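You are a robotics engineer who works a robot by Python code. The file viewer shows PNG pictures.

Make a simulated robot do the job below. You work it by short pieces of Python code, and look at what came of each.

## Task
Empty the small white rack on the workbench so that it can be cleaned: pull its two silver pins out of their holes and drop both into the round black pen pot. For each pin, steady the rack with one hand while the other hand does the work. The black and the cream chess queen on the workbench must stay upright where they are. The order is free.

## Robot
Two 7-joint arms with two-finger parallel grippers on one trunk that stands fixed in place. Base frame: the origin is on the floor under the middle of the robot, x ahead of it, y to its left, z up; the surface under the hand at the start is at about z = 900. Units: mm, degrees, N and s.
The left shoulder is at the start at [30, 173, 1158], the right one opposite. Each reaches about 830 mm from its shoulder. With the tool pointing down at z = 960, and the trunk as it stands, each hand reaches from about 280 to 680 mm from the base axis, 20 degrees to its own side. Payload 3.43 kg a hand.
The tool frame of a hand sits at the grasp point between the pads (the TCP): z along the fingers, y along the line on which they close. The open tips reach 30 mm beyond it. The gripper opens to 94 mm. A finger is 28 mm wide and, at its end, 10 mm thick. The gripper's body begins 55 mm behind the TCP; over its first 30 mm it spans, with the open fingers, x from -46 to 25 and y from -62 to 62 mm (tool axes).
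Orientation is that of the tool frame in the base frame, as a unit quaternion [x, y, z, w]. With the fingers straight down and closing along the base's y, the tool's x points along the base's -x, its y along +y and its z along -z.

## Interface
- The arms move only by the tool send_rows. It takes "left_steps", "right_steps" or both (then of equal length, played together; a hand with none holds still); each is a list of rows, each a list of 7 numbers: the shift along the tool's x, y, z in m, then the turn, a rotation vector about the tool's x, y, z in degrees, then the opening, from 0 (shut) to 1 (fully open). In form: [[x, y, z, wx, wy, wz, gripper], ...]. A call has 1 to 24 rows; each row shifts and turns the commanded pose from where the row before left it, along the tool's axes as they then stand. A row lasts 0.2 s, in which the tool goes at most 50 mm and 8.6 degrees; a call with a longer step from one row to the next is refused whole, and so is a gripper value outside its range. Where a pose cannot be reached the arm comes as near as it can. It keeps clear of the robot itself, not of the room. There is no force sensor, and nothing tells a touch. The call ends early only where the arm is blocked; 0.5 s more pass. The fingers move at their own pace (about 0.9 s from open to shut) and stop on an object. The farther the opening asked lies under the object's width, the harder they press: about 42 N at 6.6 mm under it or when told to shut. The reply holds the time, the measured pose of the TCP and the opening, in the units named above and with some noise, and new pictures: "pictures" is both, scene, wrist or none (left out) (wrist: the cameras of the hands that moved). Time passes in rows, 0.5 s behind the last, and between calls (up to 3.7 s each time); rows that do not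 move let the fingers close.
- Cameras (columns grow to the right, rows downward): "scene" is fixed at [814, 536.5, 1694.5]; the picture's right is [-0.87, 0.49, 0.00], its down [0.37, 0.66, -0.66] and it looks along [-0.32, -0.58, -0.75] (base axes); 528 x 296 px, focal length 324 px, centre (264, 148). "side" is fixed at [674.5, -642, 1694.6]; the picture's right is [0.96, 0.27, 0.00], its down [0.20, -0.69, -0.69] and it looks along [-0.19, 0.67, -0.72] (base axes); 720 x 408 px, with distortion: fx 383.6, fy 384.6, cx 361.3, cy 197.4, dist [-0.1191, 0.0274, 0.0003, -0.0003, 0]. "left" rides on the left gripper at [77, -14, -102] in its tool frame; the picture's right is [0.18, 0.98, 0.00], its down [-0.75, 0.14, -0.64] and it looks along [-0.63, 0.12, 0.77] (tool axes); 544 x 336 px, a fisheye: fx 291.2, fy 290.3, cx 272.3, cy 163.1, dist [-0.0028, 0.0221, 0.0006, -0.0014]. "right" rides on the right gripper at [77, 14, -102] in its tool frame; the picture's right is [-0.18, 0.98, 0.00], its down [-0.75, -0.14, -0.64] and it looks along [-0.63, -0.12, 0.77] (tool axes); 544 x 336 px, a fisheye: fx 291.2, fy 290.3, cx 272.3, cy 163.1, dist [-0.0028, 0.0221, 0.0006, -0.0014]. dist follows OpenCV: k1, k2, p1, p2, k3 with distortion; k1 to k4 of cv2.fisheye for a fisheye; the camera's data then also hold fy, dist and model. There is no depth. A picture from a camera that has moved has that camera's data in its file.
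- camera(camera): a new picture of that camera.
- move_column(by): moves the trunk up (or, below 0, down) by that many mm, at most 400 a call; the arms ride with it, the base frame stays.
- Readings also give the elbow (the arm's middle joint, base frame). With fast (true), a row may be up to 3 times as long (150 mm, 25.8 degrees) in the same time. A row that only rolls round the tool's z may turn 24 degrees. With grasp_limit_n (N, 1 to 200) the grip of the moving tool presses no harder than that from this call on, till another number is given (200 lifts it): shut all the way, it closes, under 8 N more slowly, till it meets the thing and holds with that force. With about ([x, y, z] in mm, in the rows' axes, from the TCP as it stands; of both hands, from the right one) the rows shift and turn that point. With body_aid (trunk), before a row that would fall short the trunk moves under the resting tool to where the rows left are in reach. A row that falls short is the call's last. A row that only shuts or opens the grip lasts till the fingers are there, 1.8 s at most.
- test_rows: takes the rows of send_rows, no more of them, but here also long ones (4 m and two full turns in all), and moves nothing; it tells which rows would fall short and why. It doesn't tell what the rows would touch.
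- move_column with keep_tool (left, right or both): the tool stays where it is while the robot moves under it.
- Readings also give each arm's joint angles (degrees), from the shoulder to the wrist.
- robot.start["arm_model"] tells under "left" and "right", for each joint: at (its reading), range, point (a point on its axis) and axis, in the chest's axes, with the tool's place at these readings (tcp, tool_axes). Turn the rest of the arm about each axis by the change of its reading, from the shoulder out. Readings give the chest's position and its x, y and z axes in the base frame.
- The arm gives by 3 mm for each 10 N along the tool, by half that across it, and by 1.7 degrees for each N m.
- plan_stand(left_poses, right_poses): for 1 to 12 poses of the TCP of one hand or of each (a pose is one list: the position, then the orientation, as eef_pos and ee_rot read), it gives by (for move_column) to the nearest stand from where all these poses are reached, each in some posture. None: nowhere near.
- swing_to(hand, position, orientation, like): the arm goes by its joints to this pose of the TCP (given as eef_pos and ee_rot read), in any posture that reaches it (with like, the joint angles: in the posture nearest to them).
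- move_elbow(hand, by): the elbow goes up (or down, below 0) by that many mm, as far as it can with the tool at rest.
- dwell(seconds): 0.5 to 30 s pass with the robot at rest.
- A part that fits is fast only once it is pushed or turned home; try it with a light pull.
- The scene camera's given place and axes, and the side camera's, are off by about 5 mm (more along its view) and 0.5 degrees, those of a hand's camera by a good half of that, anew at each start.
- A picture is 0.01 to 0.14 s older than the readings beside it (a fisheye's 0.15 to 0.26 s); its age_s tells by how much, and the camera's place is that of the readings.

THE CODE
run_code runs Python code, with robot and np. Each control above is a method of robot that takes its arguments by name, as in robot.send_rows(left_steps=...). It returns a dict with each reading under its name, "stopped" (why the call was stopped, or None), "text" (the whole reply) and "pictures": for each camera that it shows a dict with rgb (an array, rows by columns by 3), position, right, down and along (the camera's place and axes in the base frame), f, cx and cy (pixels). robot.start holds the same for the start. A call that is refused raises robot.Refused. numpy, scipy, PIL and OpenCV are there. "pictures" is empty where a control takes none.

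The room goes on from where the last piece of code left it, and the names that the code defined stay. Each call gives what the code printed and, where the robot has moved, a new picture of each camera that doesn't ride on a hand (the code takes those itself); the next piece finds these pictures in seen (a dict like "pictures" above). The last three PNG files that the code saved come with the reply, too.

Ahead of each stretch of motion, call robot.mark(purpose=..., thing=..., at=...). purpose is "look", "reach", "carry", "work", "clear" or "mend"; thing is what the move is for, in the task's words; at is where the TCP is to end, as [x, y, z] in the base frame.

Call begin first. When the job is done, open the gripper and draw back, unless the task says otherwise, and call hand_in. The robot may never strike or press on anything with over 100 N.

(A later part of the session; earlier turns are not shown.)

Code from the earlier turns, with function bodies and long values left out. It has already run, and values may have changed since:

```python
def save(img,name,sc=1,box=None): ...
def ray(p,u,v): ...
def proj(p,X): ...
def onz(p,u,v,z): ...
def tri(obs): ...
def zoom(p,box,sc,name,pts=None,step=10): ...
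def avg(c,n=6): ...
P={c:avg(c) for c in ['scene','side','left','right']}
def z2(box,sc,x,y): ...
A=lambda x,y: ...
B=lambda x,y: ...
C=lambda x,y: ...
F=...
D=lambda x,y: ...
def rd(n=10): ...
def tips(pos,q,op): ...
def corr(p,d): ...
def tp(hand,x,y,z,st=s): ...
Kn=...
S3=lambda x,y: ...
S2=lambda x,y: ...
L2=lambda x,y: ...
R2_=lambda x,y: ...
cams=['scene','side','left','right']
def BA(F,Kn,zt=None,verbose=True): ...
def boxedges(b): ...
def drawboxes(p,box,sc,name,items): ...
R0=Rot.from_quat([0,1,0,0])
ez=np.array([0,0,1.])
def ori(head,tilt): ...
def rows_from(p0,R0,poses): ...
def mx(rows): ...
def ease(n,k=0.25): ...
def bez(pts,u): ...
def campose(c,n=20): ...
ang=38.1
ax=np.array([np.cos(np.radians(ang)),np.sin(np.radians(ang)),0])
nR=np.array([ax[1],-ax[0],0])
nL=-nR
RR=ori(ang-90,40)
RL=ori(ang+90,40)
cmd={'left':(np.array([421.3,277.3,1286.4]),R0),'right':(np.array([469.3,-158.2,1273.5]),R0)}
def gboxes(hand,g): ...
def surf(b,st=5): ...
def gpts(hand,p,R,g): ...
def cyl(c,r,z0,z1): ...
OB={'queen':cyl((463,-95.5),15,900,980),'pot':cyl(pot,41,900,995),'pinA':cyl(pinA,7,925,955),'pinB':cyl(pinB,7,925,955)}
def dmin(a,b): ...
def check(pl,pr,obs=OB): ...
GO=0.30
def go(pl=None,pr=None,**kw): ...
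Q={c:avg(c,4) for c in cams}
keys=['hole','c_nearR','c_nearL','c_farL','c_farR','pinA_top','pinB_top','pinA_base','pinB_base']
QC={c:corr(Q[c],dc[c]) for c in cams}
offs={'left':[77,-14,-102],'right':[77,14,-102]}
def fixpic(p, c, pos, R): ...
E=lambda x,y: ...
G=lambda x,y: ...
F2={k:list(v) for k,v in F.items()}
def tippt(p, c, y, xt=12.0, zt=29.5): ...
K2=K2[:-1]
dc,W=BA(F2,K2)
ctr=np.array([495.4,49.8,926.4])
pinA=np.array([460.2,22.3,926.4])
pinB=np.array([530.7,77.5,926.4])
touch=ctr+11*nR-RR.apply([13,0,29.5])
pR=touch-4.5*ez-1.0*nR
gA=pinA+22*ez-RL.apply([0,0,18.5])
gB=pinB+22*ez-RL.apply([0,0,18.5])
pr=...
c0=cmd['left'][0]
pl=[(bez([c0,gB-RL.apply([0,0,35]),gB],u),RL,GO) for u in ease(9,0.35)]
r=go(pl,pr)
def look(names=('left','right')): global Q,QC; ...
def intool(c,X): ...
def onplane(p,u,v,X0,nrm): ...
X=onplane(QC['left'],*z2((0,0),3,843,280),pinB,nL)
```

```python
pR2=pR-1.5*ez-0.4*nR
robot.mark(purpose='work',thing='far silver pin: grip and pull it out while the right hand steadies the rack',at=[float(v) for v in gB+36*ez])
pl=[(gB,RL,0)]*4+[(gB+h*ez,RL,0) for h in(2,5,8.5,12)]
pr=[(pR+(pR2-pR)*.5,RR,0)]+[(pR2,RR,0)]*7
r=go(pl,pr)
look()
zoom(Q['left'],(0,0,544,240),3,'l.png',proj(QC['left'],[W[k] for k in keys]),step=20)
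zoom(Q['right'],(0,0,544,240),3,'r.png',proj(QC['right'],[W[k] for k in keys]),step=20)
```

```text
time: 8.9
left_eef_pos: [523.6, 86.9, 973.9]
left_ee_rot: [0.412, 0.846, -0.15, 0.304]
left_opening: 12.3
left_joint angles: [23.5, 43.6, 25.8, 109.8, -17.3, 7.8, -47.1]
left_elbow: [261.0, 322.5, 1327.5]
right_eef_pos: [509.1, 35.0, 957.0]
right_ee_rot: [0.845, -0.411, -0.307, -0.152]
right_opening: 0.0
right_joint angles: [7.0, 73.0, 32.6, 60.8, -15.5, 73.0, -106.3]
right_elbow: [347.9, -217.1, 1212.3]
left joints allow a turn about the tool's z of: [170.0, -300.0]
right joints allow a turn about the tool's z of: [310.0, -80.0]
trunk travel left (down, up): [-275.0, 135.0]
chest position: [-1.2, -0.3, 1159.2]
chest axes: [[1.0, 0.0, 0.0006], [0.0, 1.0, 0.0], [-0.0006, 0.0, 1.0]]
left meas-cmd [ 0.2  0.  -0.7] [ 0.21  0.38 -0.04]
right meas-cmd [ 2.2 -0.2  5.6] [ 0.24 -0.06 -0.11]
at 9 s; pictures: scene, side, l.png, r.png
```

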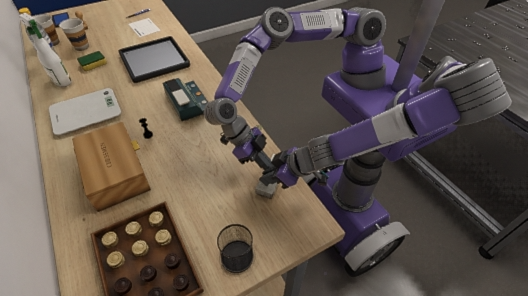

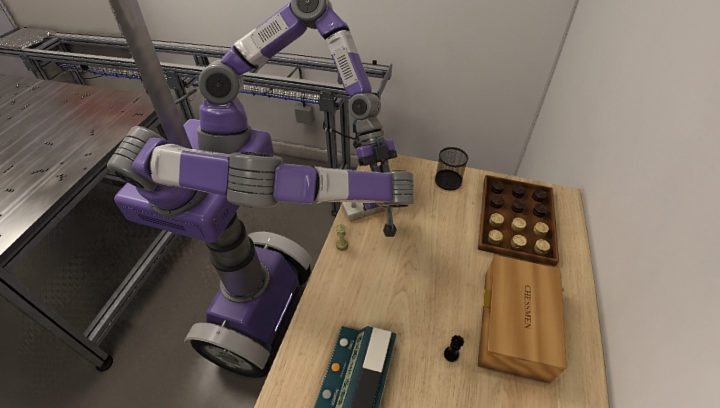

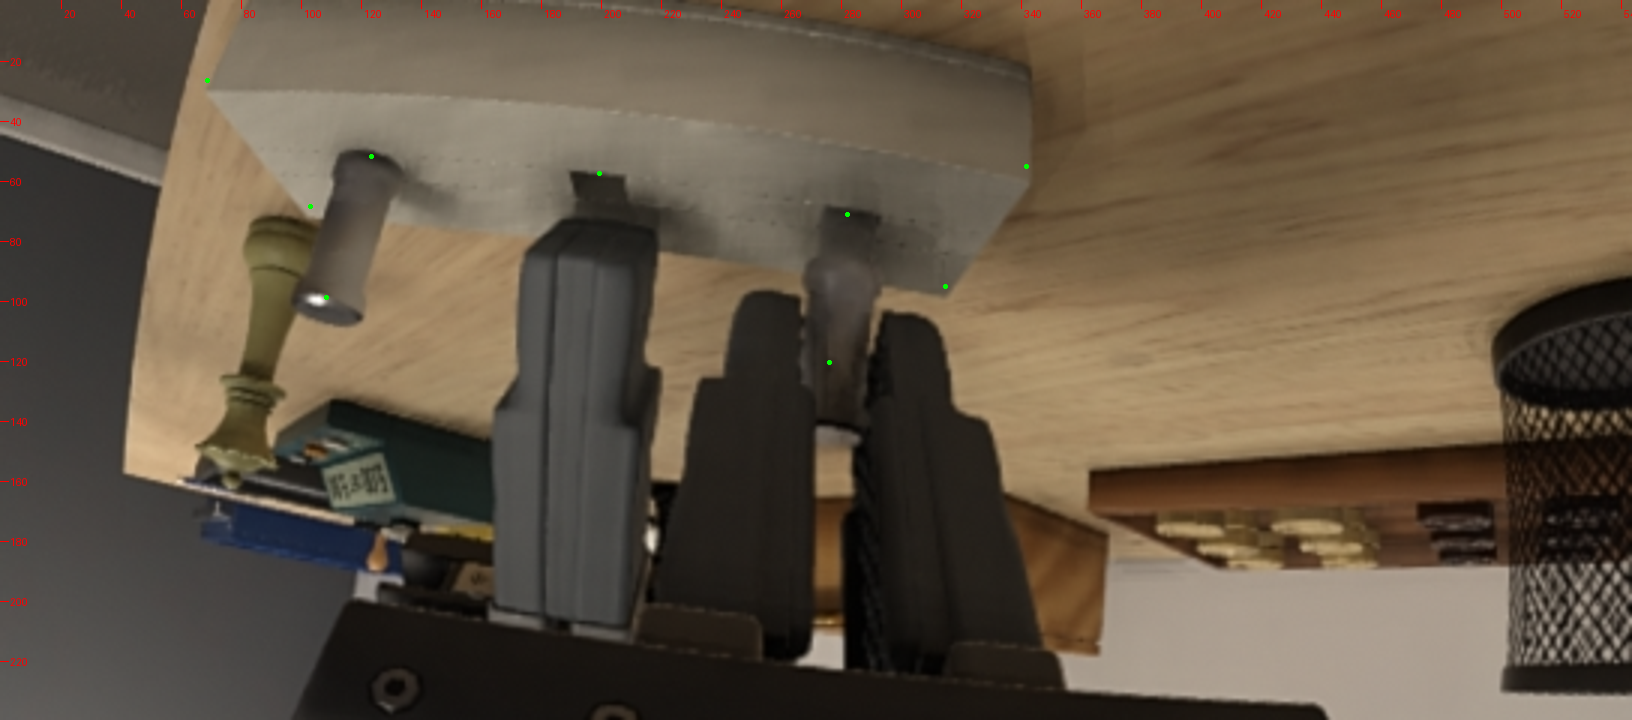

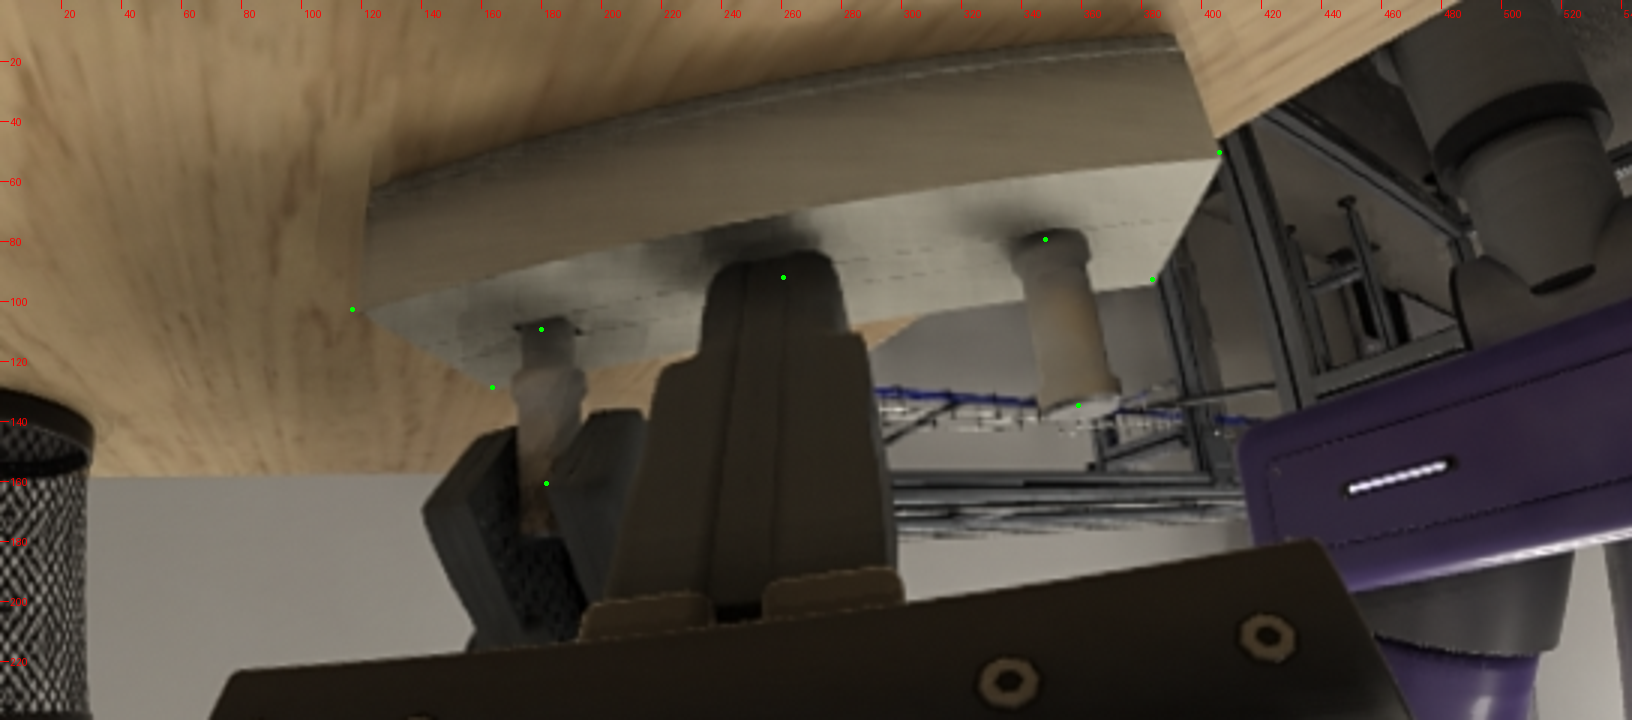

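```python
pot=np.array([695.4,217.7,995.]);OB['pot']=cyl(pot,41,900,996)
ring=np.vstack([cyl(pot,38,985,996),OB['pot']])
RP=ori(155,40);nP=np.array([np.cos(np.radians(155)),np.sin(np.radians(155)),0])
drop=pot+ez*(18-10)-3*nP-RP.apply([0,0,18.5])
def arc(pts,n,k=0.3,v0=0.15,v1=0.15):
    us=np.linspace(0,1,400);C_=np.array([bez(pts,u) for u in us]);L=np.r_[0,np.cumsum(np.linalg.norm(np.diff(C_,axis=0),axis=1))]
    t=(np.arange(n)+.5)/n;v=np.minimum(1,np.minimum(t/k+v0,(1-t)/k+v1));S=np.cumsum(v)/v.sum()
    return [(np.array([np.interp(s_*L[-1],L,C_[:,j]) for j in range(3)]),s_) for s_ in S]
def sm(u): u=np.clip(u,0,1);return u*u*(3-2*u)
def pinpts(p,R):
    c=p+R.apply([0,0,18.5]);return cyl(c,6.5,c[2]-47,c[2]+8)
h0=ang+90
top=gB+34*ez
carry=[(p,ori(h0+(155-h0)*sm((u-.15)/.7),40),0) for p,u in arc([top,top+55*ez+8*nL,top+90*ez+40*nL+40*ax,drop+95*ez-30*ax,drop+70*ez,drop],13,0.3,0.3,0.1)]
pull=[(gB+h*ez,RL,0) for h in(17,25,34)]
pl=pull+carry
print(mx(rows_from(*cmd['left'],pl)),drop)
for p,R,g in pl:
    a=gpts('left',p,R,.13);b=gpts('right',pR,RR,0);pp=pinpts(p,R)
    print(p.round(),dmin(a,b),dmin(a,ring),dmin(pp,ring),dmin(pp,b))
print(dmin(gpts('left',drop,RP,GO),ring))
print(robot.test_rows(left_steps=rows_from(*cmd['left'],pl))['text'])
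```

```text
(np.float64(28.7), np.float64(5.42)) [ 687.34150016  221.45774019 1017.1718222 ]
[523.  87. 980.] 12.8 133.9 168.8 22.5
[523.  87. 988.] 12.9 135.8 168.8 22.5
[523.  87. 997.] 13.7 138.1 168.8 22.5
[ 523.   89. 1009.] 19.8 141.6 167.9 23.7
[ 524.   96. 1027.] 19.1 144.7 162.1 31.5
[ 533.  111. 1048.] 33.7 136.7 146.2 45.3
[ 549.  128. 1064.] 57.3 118.6 122.5 60.9
[ 570.  145. 1075.] 80.8 98.5 96.8 81.7
[ 592.  162. 1083.] 105.6 80.2 71.1 106.3
[ 615.  178. 1086.] 130.0 65.8 47.0 132.7
[ 640.  193. 1085.] 150.7 57.6 29.3 159.4
[ 663.  207. 1077.] 164.9 49.4 20.8 185.0
[ 681.  217. 1058.] 171.6 33.3 24.8 204.2
[ 686.  221. 1038.] 169.1 22.8 28.9 210.4
[ 687.  221. 1024.] 166.4 16.3 28.6 211.7
[ 687.  221. 1017.] 165.1 12.4 28.5 211.8
6.9
every row is in reach
at 9 s; pictures: scene, side
```

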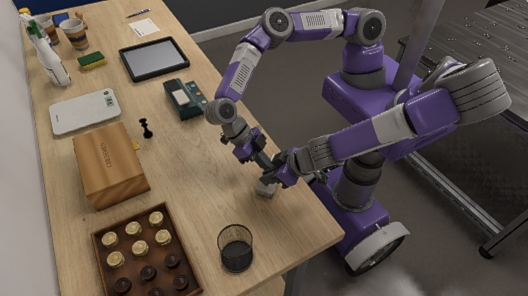

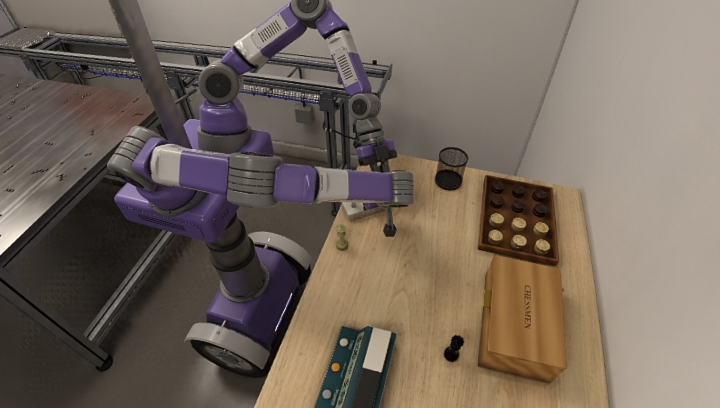

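```python
drop=pot+ez*(18-6)-5*nP-RP.apply([0,0,18.5])
print(dmin(gpts('left',drop,RP,GO),ring))
carry=[(p,ori(h0+(155-h0)*sm((u-.15)/.7),40),0) for p,u in arc([top,top+55*ez+8*nL,top+90*ez+40*nL+40*ax,drop+92*ez-30*ax,drop+68*ez,drop],12,0.3,0.25,0.1)]
r=go([(gB+h*ez,RL,0) for h in(16,22,28,34)])
pw=robot.camera(camera='right')['pictures']['right'];zoom(pw,(0,0,544,300),2,'r.png',step=20)
assert r['stopped'] is None and r['left_opening']>8 and abs(r['left_eef_pos'][2]-top[2])<3.5
robot.mark(purpose='carry',thing='far silver pin to the black pen pot',at=[float(v) for v in drop])
r=go(carry)
look()
zoom(Q['left'],(0,0,544,336),2,'l.png',step=20)
zoom(Q['side'],(380,100,500,220),8,'s.png')
```

```text
10.6
time: 10.3
left_eef_pos: [523.6, 85.8, 997.6]
left_ee_rot: [0.412, 0.845, -0.15, 0.306]
left_opening: 12.3
left_joint angles: [23.5, 40.8, 27.2, 110.2, -16.5, 10.0, -46.3]
left_elbow: [252.1, 324.1, 1339.6]
right_eef_pos: [509.1, 35.0, 957.0]
right_ee_rot: [0.845, -0.411, -0.307, -0.152]
right_opening: 0.0
right_joint angles: [7.0, 73.0, 32.7, 60.8, -15.5, 72.9, -106.3]
right_elbow: [347.9, -217.1, 1212.3]
left joints allow a turn about the tool's z of: [170.0, -300.0]
trunk travel left (down, up): [-275.0, 135.0]
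chest position: [-1.2, -0.5, 1159.2]
chest axes: [[1.0, 0.0, 0.0005], [0.0, 1.0, 0.0002], [-0.0005, -0.0002, 1.0]]
left meas-cmd [ 0.2 -1.1  1. ] [0.13 0.15 0.04]
right meas-cmd [ 2.2 -0.2  5.6] [ 0.24 -0.06 -0.11]
time: 13.0
left_eef_pos: [688.5, 220.8, 1021.9]
left_ee_rot: [0.204, 0.917, -0.074, 0.333]
left_opening: 12.3
left_joint angles: [18.7, 52.3, 16.8, 69.3, -15.0, 25.0, -32.4]
left_elbow: [293.4, 303.2, 1288.2]
right_eef_pos: [509.0, 35.1, 957.0]
right_ee_rot: [0.845, -0.411, -0.307, -0.152]
right_opening: 0.0
right_joint angles: [7.0, 73.0, 32.7, 60.8, -15.5, 72.9, -106.3]
right_elbow: [347.9, -217.1, 1212.3]
left joints allow a turn about the tool's z of: [170.0, -250.0]
trunk travel left (down, up): [-275.0, 135.0]
chest position: [-1.1, -0.4, 1159.2]
chest axes: [[1.0, 0.0, 0.0005], [0.0, 1.0, 0.0001], [-0.0005, -0.0001, 1.0]]
left meas-cmd [-0.7  0.2  0.7] [0.05 0.09 0.07]
right meas-cmd [ 2.1 -0.1  5.6] [ 0.24 -0.06 -0.11]
at 13 s; pictures: scene, side, r.png, l.png, s.png
```

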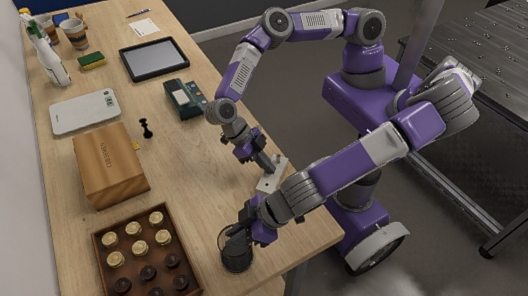

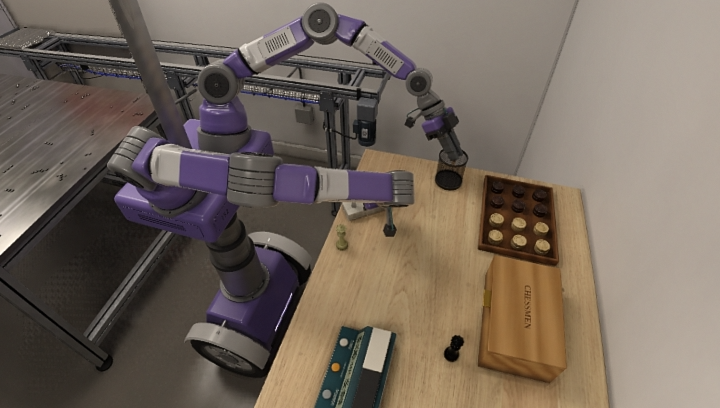

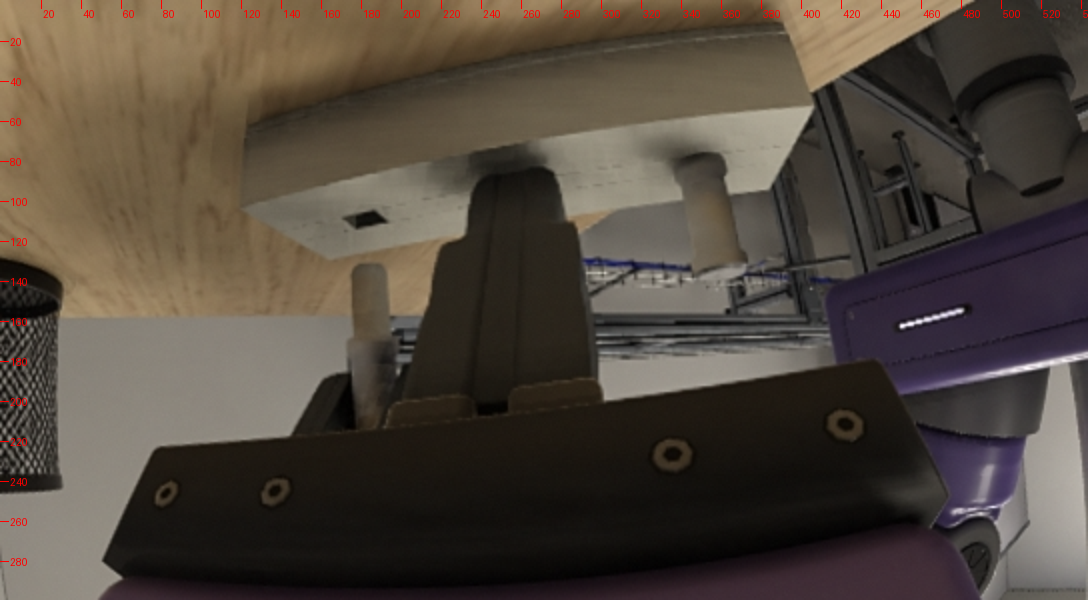

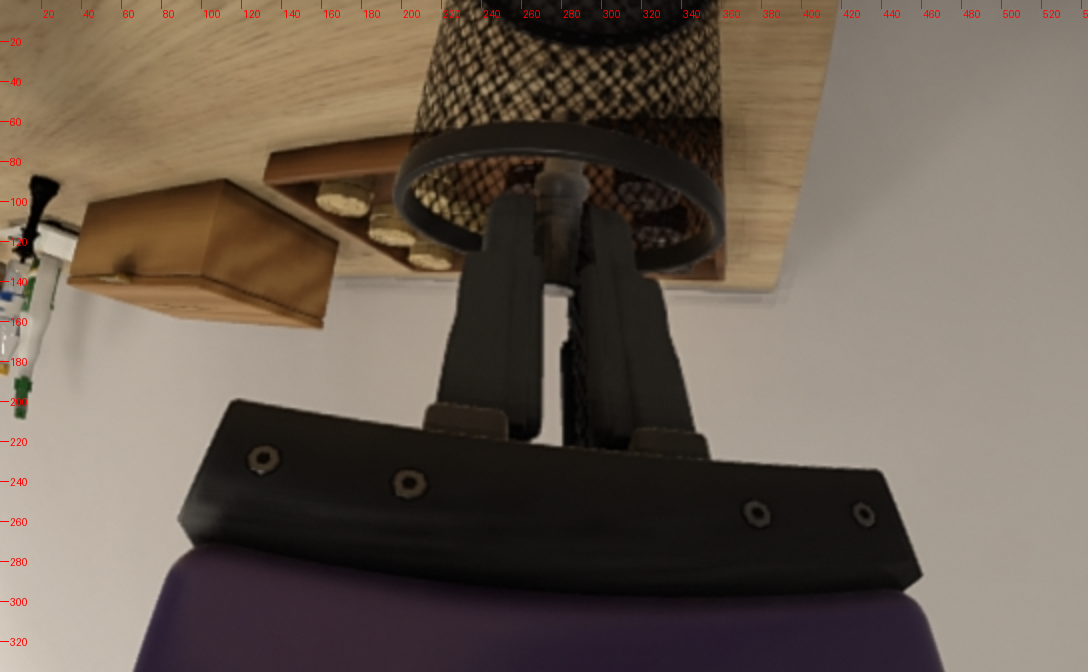

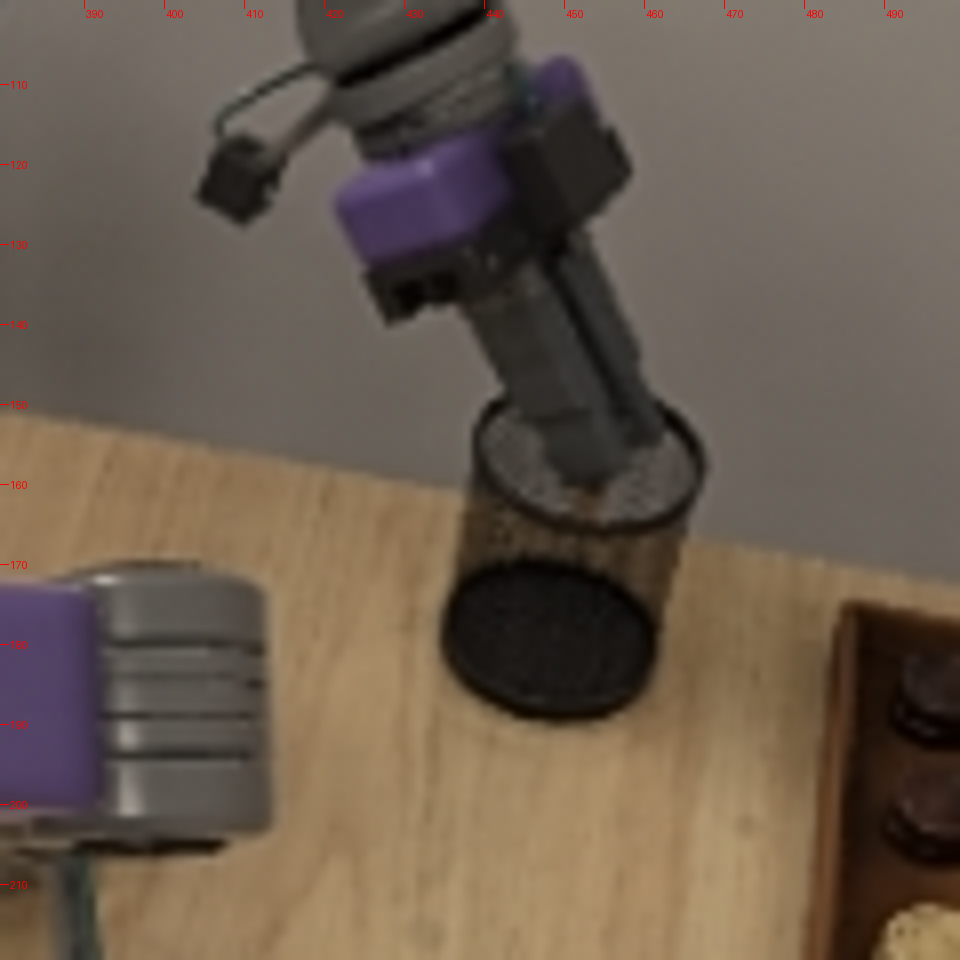

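```python
zL=RL.apply([0,0,1])
back=[(p,ori(155+(h0-155)*sm((u-.05)/.65),40),GO) for p,u in arc([drop,drop+60*ez+25*nP,drop+40*ez-120*ax+45*nL,gA-110*zL+10*ax,gA-90*zL,gA-55*zL,gA],15,0.35,0.15,0.02)]
print(mx(rows_from(*cmd['left'],back)))
b=gpts('right',pR+3*ez,RR,0);ok=True
for p,R,g in back:
    a=gpts('left',p,R,g);v=(dmin(a,b),dmin(a,ring),dmin(a,OB['pinA']),dmin(a,OB['queen']));print(p.round(),v)
    ok&=v[0]>4 and v[1]>9 and v[2]>5.5
t=robot.test_rows(left_steps=rows_from(*cmd['left'],back));print(t['text'],ok)
if ok and t['every row is in reach']:
    robot.mark(purpose='clear',thing='far silver pin: drop it into the black pen pot',at=[float(v) for v in drop])
    r=go([(drop,RP,GO)])
    pw=robot.camera(camera='left')['pictures']['left'];zoom(pw,(150,0,420,240),3,'r.png',step=20)
    assert r['left_opening']>24
    robot.mark(purpose='reach',thing='near silver pin',at=[float(v) for v in gA])
    r=go(back)
    look()
    zoom(Q['left'],(0,0,544,240),3,'l.png',proj(QC['left'],[W[k] for k in keys]),step=20)
    zoom(Q['scene'],(200,210,280,285),10,'s.png')
```

```text
(np.float64(37.0), np.float64(5.75))
[ 685.  222. 1029.] (166.5, 13.1, 245.0, 327.3)
[ 674.  221. 1041.] (165.5, 14.2, 244.5, 324.9)
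[ 654.  215. 1051.] (160.0, 23.2, 239.6, 315.8)
[ 627.  204. 1056.] (141.5, 29.8, 224.1, 301.3)
[ 594.  188. 1058.] (115.2, 51.2, 195.7, 275.7)
[ 561.  171. 1057.] (87.3, 80.3, 163.3, 245.0)
[ 529.  152. 1053.] (67.2, 113.4, 132.2, 214.3)
[ 498.  133. 1048.] (52.6, 148.2, 104.2, 186.1)
[ 469.  111. 1040.] (53.9, 182.7, 80.3, 160.3)
[ 444.   87. 1028.] (52.5, 212.9, 60.4, 135.2)
[ 434.   64. 1008.] (38.8, 228.2, 38.0, 110.7)
[440.  49. 989.] (15.2, 225.2, 16.3, 93.7)
[447.  40. 975.] (4.8, 221.3, 7.6, 83.0)
[451.  34. 966.] (4.8, 219.4, 7.7, 76.7)
[453.  32. 963.] (3.2, 218.8, 7.6, 74.4)
every row is in reach False
at 13 s; pictures: scene, side
```

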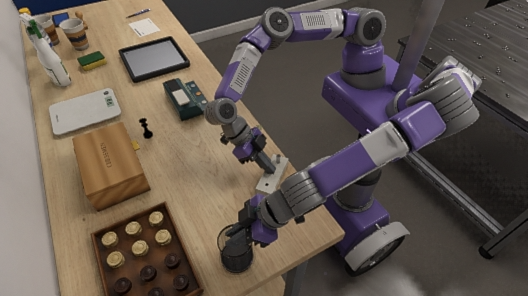

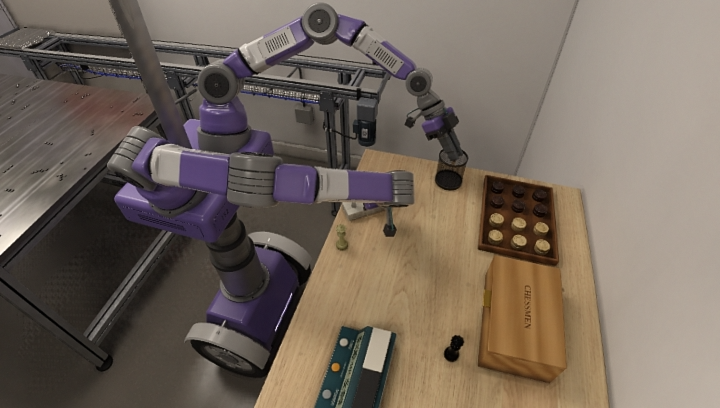

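```python
robot.mark(purpose='clear',thing='far silver pin: drop it into the black pen pot',at=[float(v) for v in drop])
r=go([(drop,RP,GO)])
pw=robot.camera(camera='left')['pictures']['left'];zoom(pw,(150,0,420,240),3,'r.png',step=20)
assert r['left_opening']>24
robot.mark(purpose='reach',thing='near silver pin',at=[float(v) for v in gA])
r=go(back)
look()
zoom(Q['left'],(0,0,544,240),3,'l.png',proj(QC['left'],[W[k] for k in keys]),step=20)
zoom(Q['scene'],(200,210,280,285),10,'s.png')
```

```text
time: 13.8
left_eef_pos: [688.5, 220.8, 1021.3]
left_ee_rot: [0.204, 0.917, -0.075, 0.334]
left_opening: 28.3
left_joint angles: [18.6, 52.2, 16.7, 69.3, -15.0, 25.0, -32.3]
left_elbow: [293.8, 304.9, 1292.3]
right_eef_pos: [509.0, 35.1, 957.0]
right_ee_rot: [0.845, -0.411, -0.307, -0.152]
right_opening: 0.0
right_joint angles: [7.0, 73.0, 32.7, 60.8, -15.5, 72.9, -106.3]
right_elbow: [347.9, -217.1, 1212.3]
left joints allow a turn about the tool's z of: [170.0, -250.0]
trunk travel left (down, up): [-275.0, 135.0]
chest position: [-1.2, -0.5, 1159.2]
chest axes: [[1.0, 0.0, 0.0006], [0.0, 1.0, 0.0002], [-0.0006, -0.0002, 1.0]]
left meas-cmd [-0.7  0.2  0.1] [ 0.13 -0.04  0.04]
right meas-cmd [ 2.1 -0.1  5.6] [ 0.24 -0.06 -0.11]
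time: 17.2
left_eef_pos: [453.2, 29.9, 963.0]
left_ee_rot: [0.412, 0.844, -0.149, 0.308]
left_opening: 28.3
left_joint angles: [9.7, 40.3, 15.9, 125.6, -12.5, -8.9, -43.2]
left_elbow: [266.8, 278.1, 1359.7]
right_eef_pos: [509.0, 35.1, 957.0]
right_ee_rot: [0.845, -0.411, -0.307, -0.152]
right_opening: 0.0
right_joint angles: [7.0, 73.0, 32.7, 60.8, -15.5, 72.9, -106.3]
right_elbow: [347.9, -217.1, 1212.3]
left joints allow a turn about the tool's z of: [240.0, -340.0]
trunk travel left (down, up): [-275.0, 135.0]
chest position: [-1.2, -0.5, 1159.2]
chest axes: [[1.0, 0.0, 0.0006], [0.0, 1.0, 0.0002], [-0.0006, -0.0002, 1.0]]
left meas-cmd [ 0.3 -1.8  0.4] [-0.04 -0.03  0.15]
right meas-cmd [ 2.1 -0.1  5.6] [ 0.24 -0.06 -0.11]
at 17 s; pictures: scene, side, r.png, l.png, s.png
```

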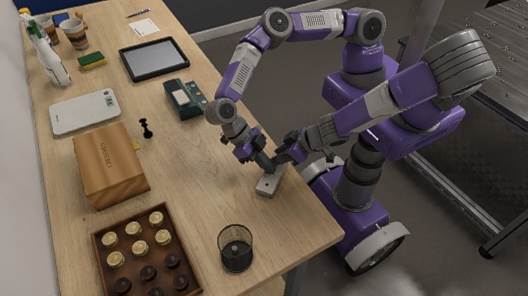

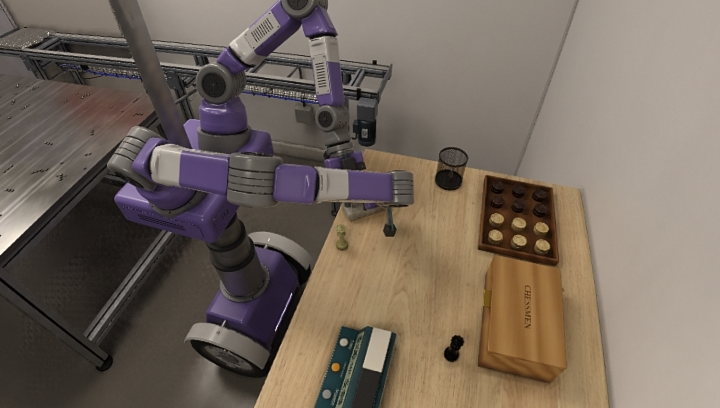

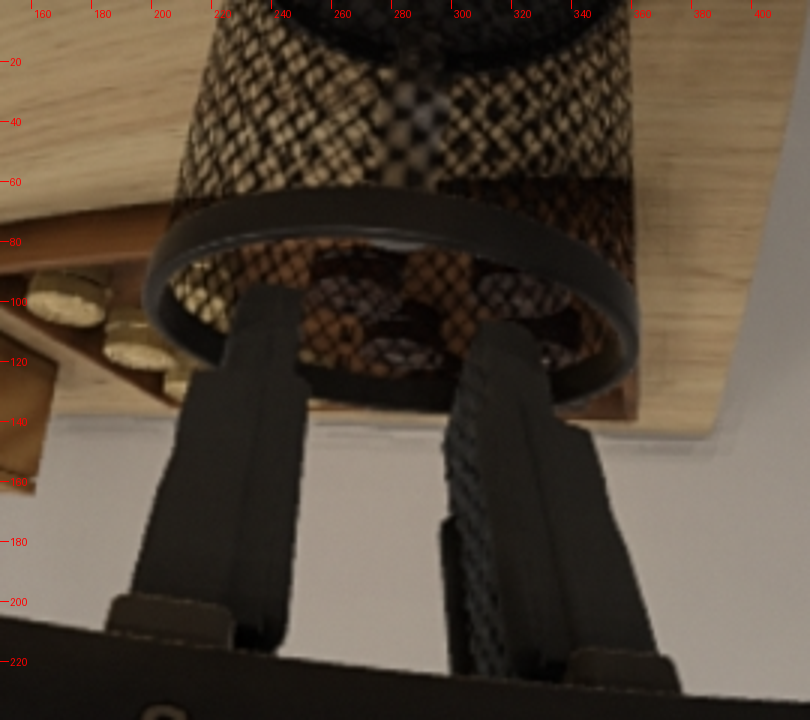

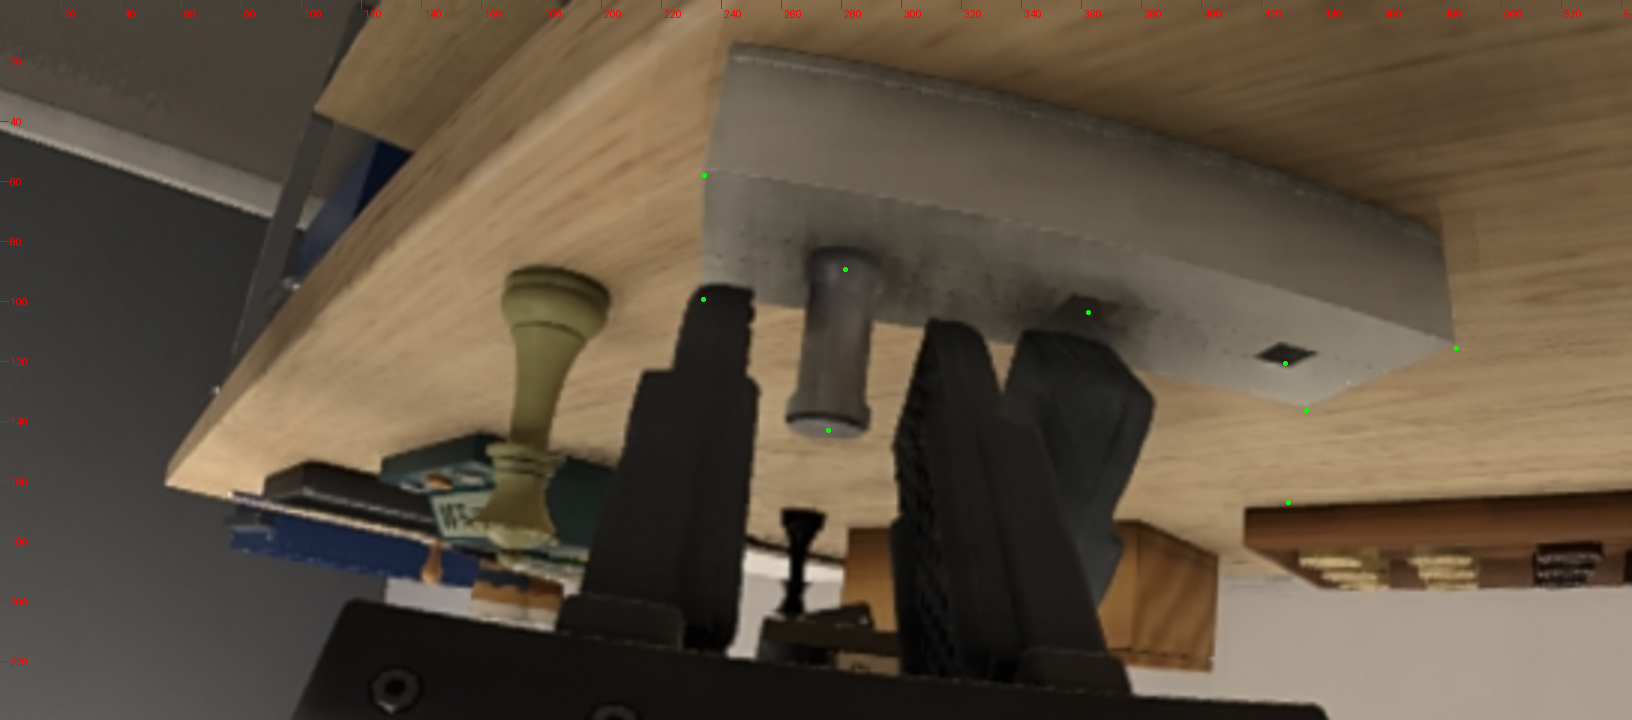

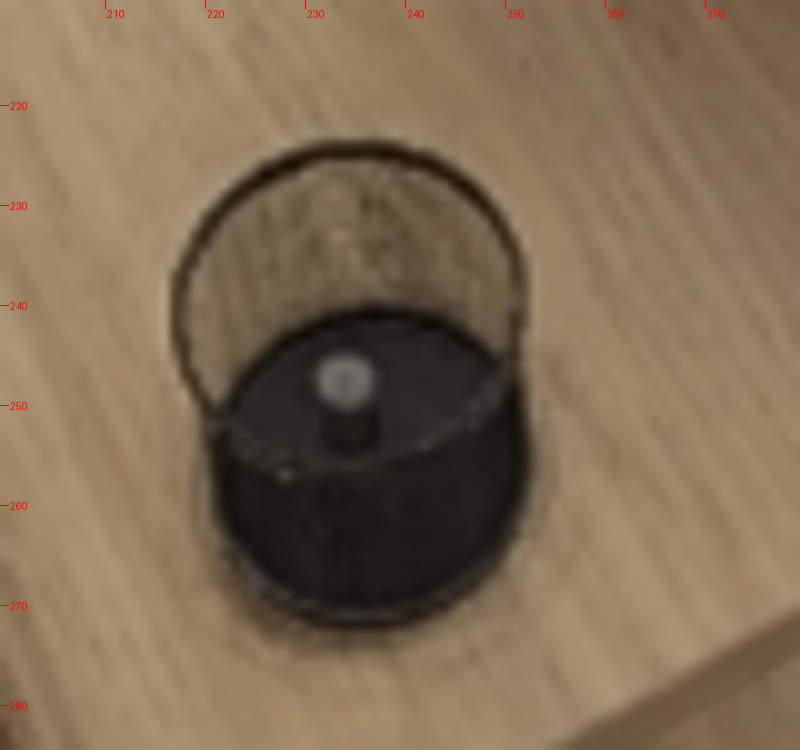

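```python
X=onplane(QC['left'],*z2((0,0),3,828,424),pinA,nL);print('pin in tool',intool('left',X))
top=gA+34*ez
robot.mark(purpose='work',thing='near silver pin: grip and pull it out while the right hand steadies the rack',at=[float(v) for v in top])
r=go([(gA,RL,0)]*4+[(gA+h*ez,RL,0) for h in(2,5,9.5,15,21,27.5,34)])
look()
zoom(Q['right'],(0,0,544,300),2,'r.png',step=20);zoom(Q['left'],(0,0,544,300),2,'l.png',step=20)
zoom(Q['side'],(425,135,480,200),12,'s.png')
print([onz(QC['scene'],234,247.6,z).round(1) for z in(950,955)])
```

```text
pin in tool [-2.03622263  0.34280264 13.91290874]
time: 20.6
left_eef_pos: [453.1, 31.9, 997.8]
left_ee_rot: [0.412, 0.844, -0.149, 0.308]
left_opening: 12.3
left_joint angles: [9.7, 34.9, 18.0, 126.1, -11.6, -4.2, -41.6]
left_elbow: [240.9, 279.1, 1380.5]
right_eef_pos: [508.9, 35.2, 957.0]
right_ee_rot: [0.845, -0.411, -0.307, -0.152]
right_opening: 0.0
right_joint angles: [7.0, 73.0, 32.7, 60.8, -15.5, 72.9, -106.3]
right_elbow: [347.9, -217.1, 1212.3]
left joints allow a turn about the tool's z of: [210.0, -320.0]
trunk travel left (down, up): [-275.0, 135.0]
chest position: [-1.2, -0.5, 1159.2]
chest axes: [[1.0, 0.0, 0.0006], [0.0, 1.0, 0.0001], [-0.0006, -0.0001, 1.0]]
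left meas-cmd [0.2 0.2 1.2] [-0.04 -0.03  0.15]
right meas-cmd [2.  0.  5.6] [ 0.24 -0.06 -0.11]
[array([698.3, 214.1, 950. ]), array([699. , 216.3, 955. ])]
at 21 s; pictures: scene, side, r.png, l.png, s.png
```

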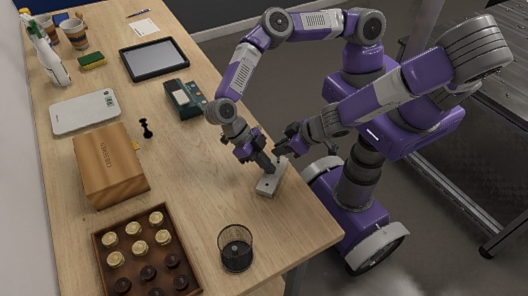

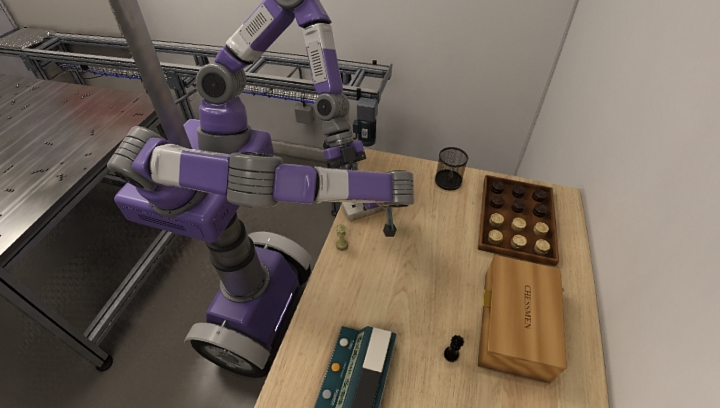

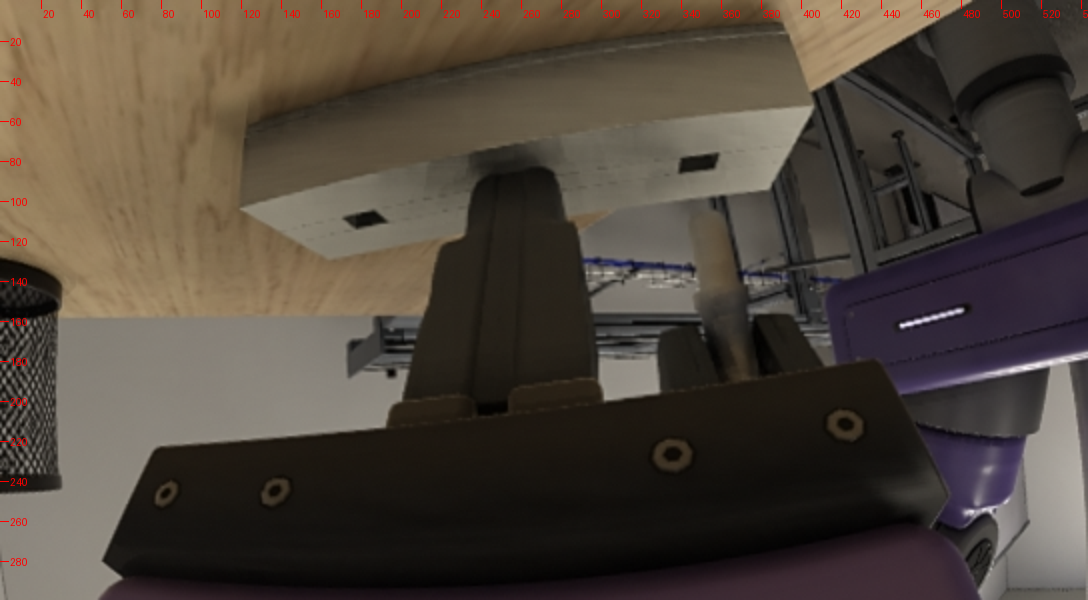

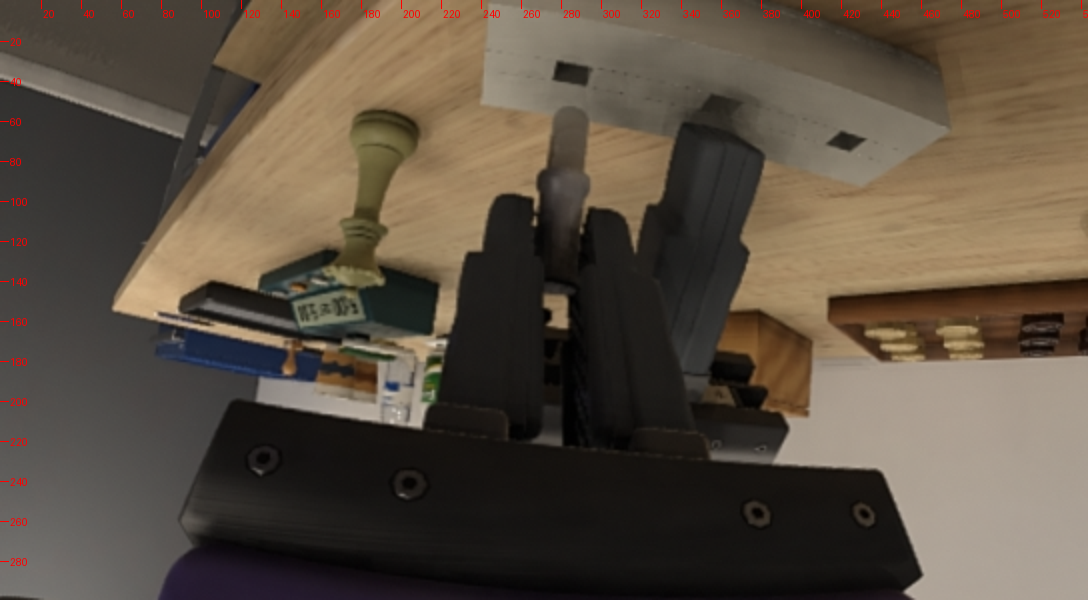

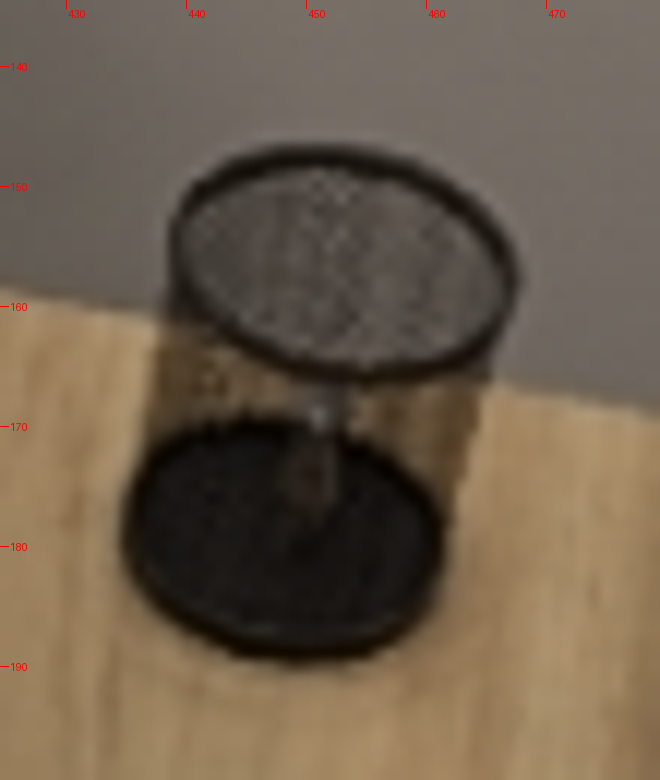

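```python
drop2=pot+ez*(18+1)+12*nP-RP.apply([0,0,18.5])
carry=[(p,ori(h0+(155-h0)*sm((u-.3)/.6),40),0) for p,u in arc([top,top+50*ez+35*nL,top+70*ez+95*nL+10*ax,drop2+70*ez-110*ax+30*nL,drop2+90*ez-10*ax,drop2+65*ez,drop2],14,0.3,0.15,0.08)]
print(mx(rows_from(*cmd['left'],carry)),drop2,dmin(gpts('left',drop2,RP,GO),ring))
b=gpts('right',pR+4*ez,RR,0);ok=True
for p,R,g in carry:
    a=gpts('left',p,R,.13);pp=pinpts(p,R);v=(dmin(a,b),dmin(a,ring),dmin(pp,ring),dmin(pp,b));print(p.round(),v);ok&=min(v)>10
t=robot.test_rows(left_steps=rows_from(*cmd['left'],carry));print(t['text'],ok)
if ok and t['every row is in reach']:
    robot.mark(purpose='carry',thing='near silver pin to the black pen pot',at=[float(v) for v in drop2])
    r=go(carry)
    look()
    zoom(Q['left'],(0,0,544,336),2,'l.png',step=20)
    zoom(Q['side'],(380,100,500,220),8,'s.png')
```

```text
(np.float64(37.2), np.float64(6.1)) [ 673.74688336  227.79701411 1028.1718222 ] 8.7
[ 449.   37. 1005.] (17.4, 226.2, 258.1, 23.3)
[ 443.   48. 1019.] (30.7, 229.7, 256.0, 27.0)
[ 442.   68. 1037.] (37.1, 229.2, 245.5, 37.4)
[ 456.   96. 1055.] (51.4, 211.5, 219.0, 55.9)
[ 481.  121. 1068.] (59.8, 181.6, 186.1, 66.4)
[ 509.  142. 1078.] (70.6, 150.5, 151.4, 78.6)
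[ 540.  161. 1086.] (95.0, 120.7, 116.5, 95.6)
[ 572.  179. 1091.] (118.0, 94.4, 82.6, 117.5)
[ 605.  196. 1094.] (143.1, 74.5, 52.6, 145.1)
[ 639.  212. 1091.] (168.0, 63.3, 34.1, 175.1)
[ 665.  224. 1075.] (178.9, 47.5, 21.6, 199.6)
[ 673.  227. 1052.] (174.1, 27.9, 18.8, 207.1)
[ 674.  228. 1036.] (169.7, 17.4, 19.5, 208.1)
[ 674.  228. 1028.] (167.8, 13.5, 19.5, 208.1)
every row is in reach True
at 21 s; pictures: scene, side
```

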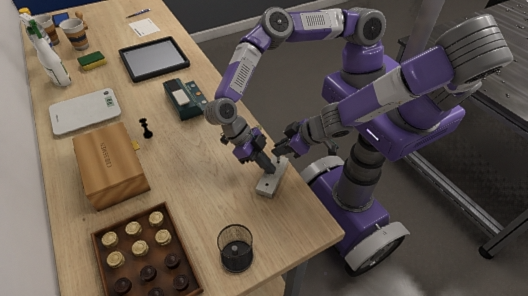

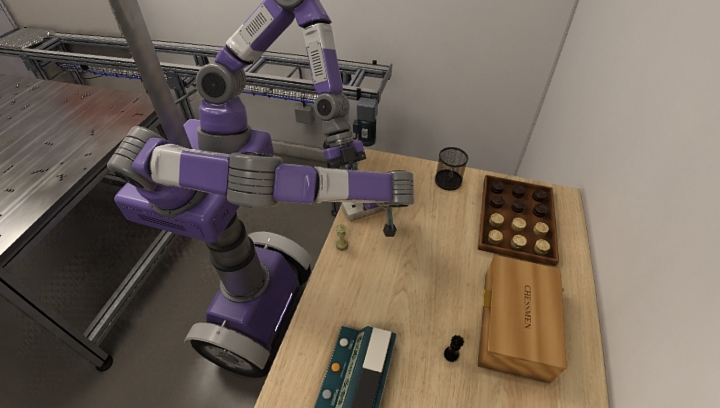

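```python
print(repr(t['every row is in reach']))
robot.mark(purpose='carry',thing='near silver pin to the black pen pot',at=[float(v) for v in drop2])
r=go(carry)
look()
zoom(Q['left'],(0,0,544,336),2,'l.png',step=20)
zoom(Q['side'],(380,100,500,220),8,'s.png')
```

```text
''
time: 23.7
left_eef_pos: [675.1, 228.2, 1027.8]
left_ee_rot: [0.206, 0.917, -0.073, 0.334]
left_opening: 12.3
left_joint angles: [21.0, 49.2, 18.8, 74.0, -17.6, 23.9, -30.8]
left_elbow: [282.7, 314.5, 1299.7]
right_eef_pos: [508.9, 35.2, 957.0]
right_ee_rot: [0.845, -0.411, -0.307, -0.151]
right_opening: 0.0
right_joint angles: [7.0, 73.0, 32.7, 60.8, -15.5, 72.9, -106.3]
right_elbow: [347.9, -217.1, 1212.3]
left joints allow a turn about the tool's z of: [170.0, -260.0]
trunk travel left (down, up): [-275.0, 135.0]
chest position: [-1.1, -0.4, 1159.2]
chest axes: [[1.0, 0.0, 0.0005], [0.0, 1.0, 0.0001], [-0.0005, -0.0001, 1.0]]
left meas-cmd [ 1.4  0.4 -0.4] [-0.01  0.02  0.32]
right meas-cmd [2.  0.  5.6] [ 0.15 -0.01 -0.08]
at 24 s; pictures: scene, side, l.png, s.png
```

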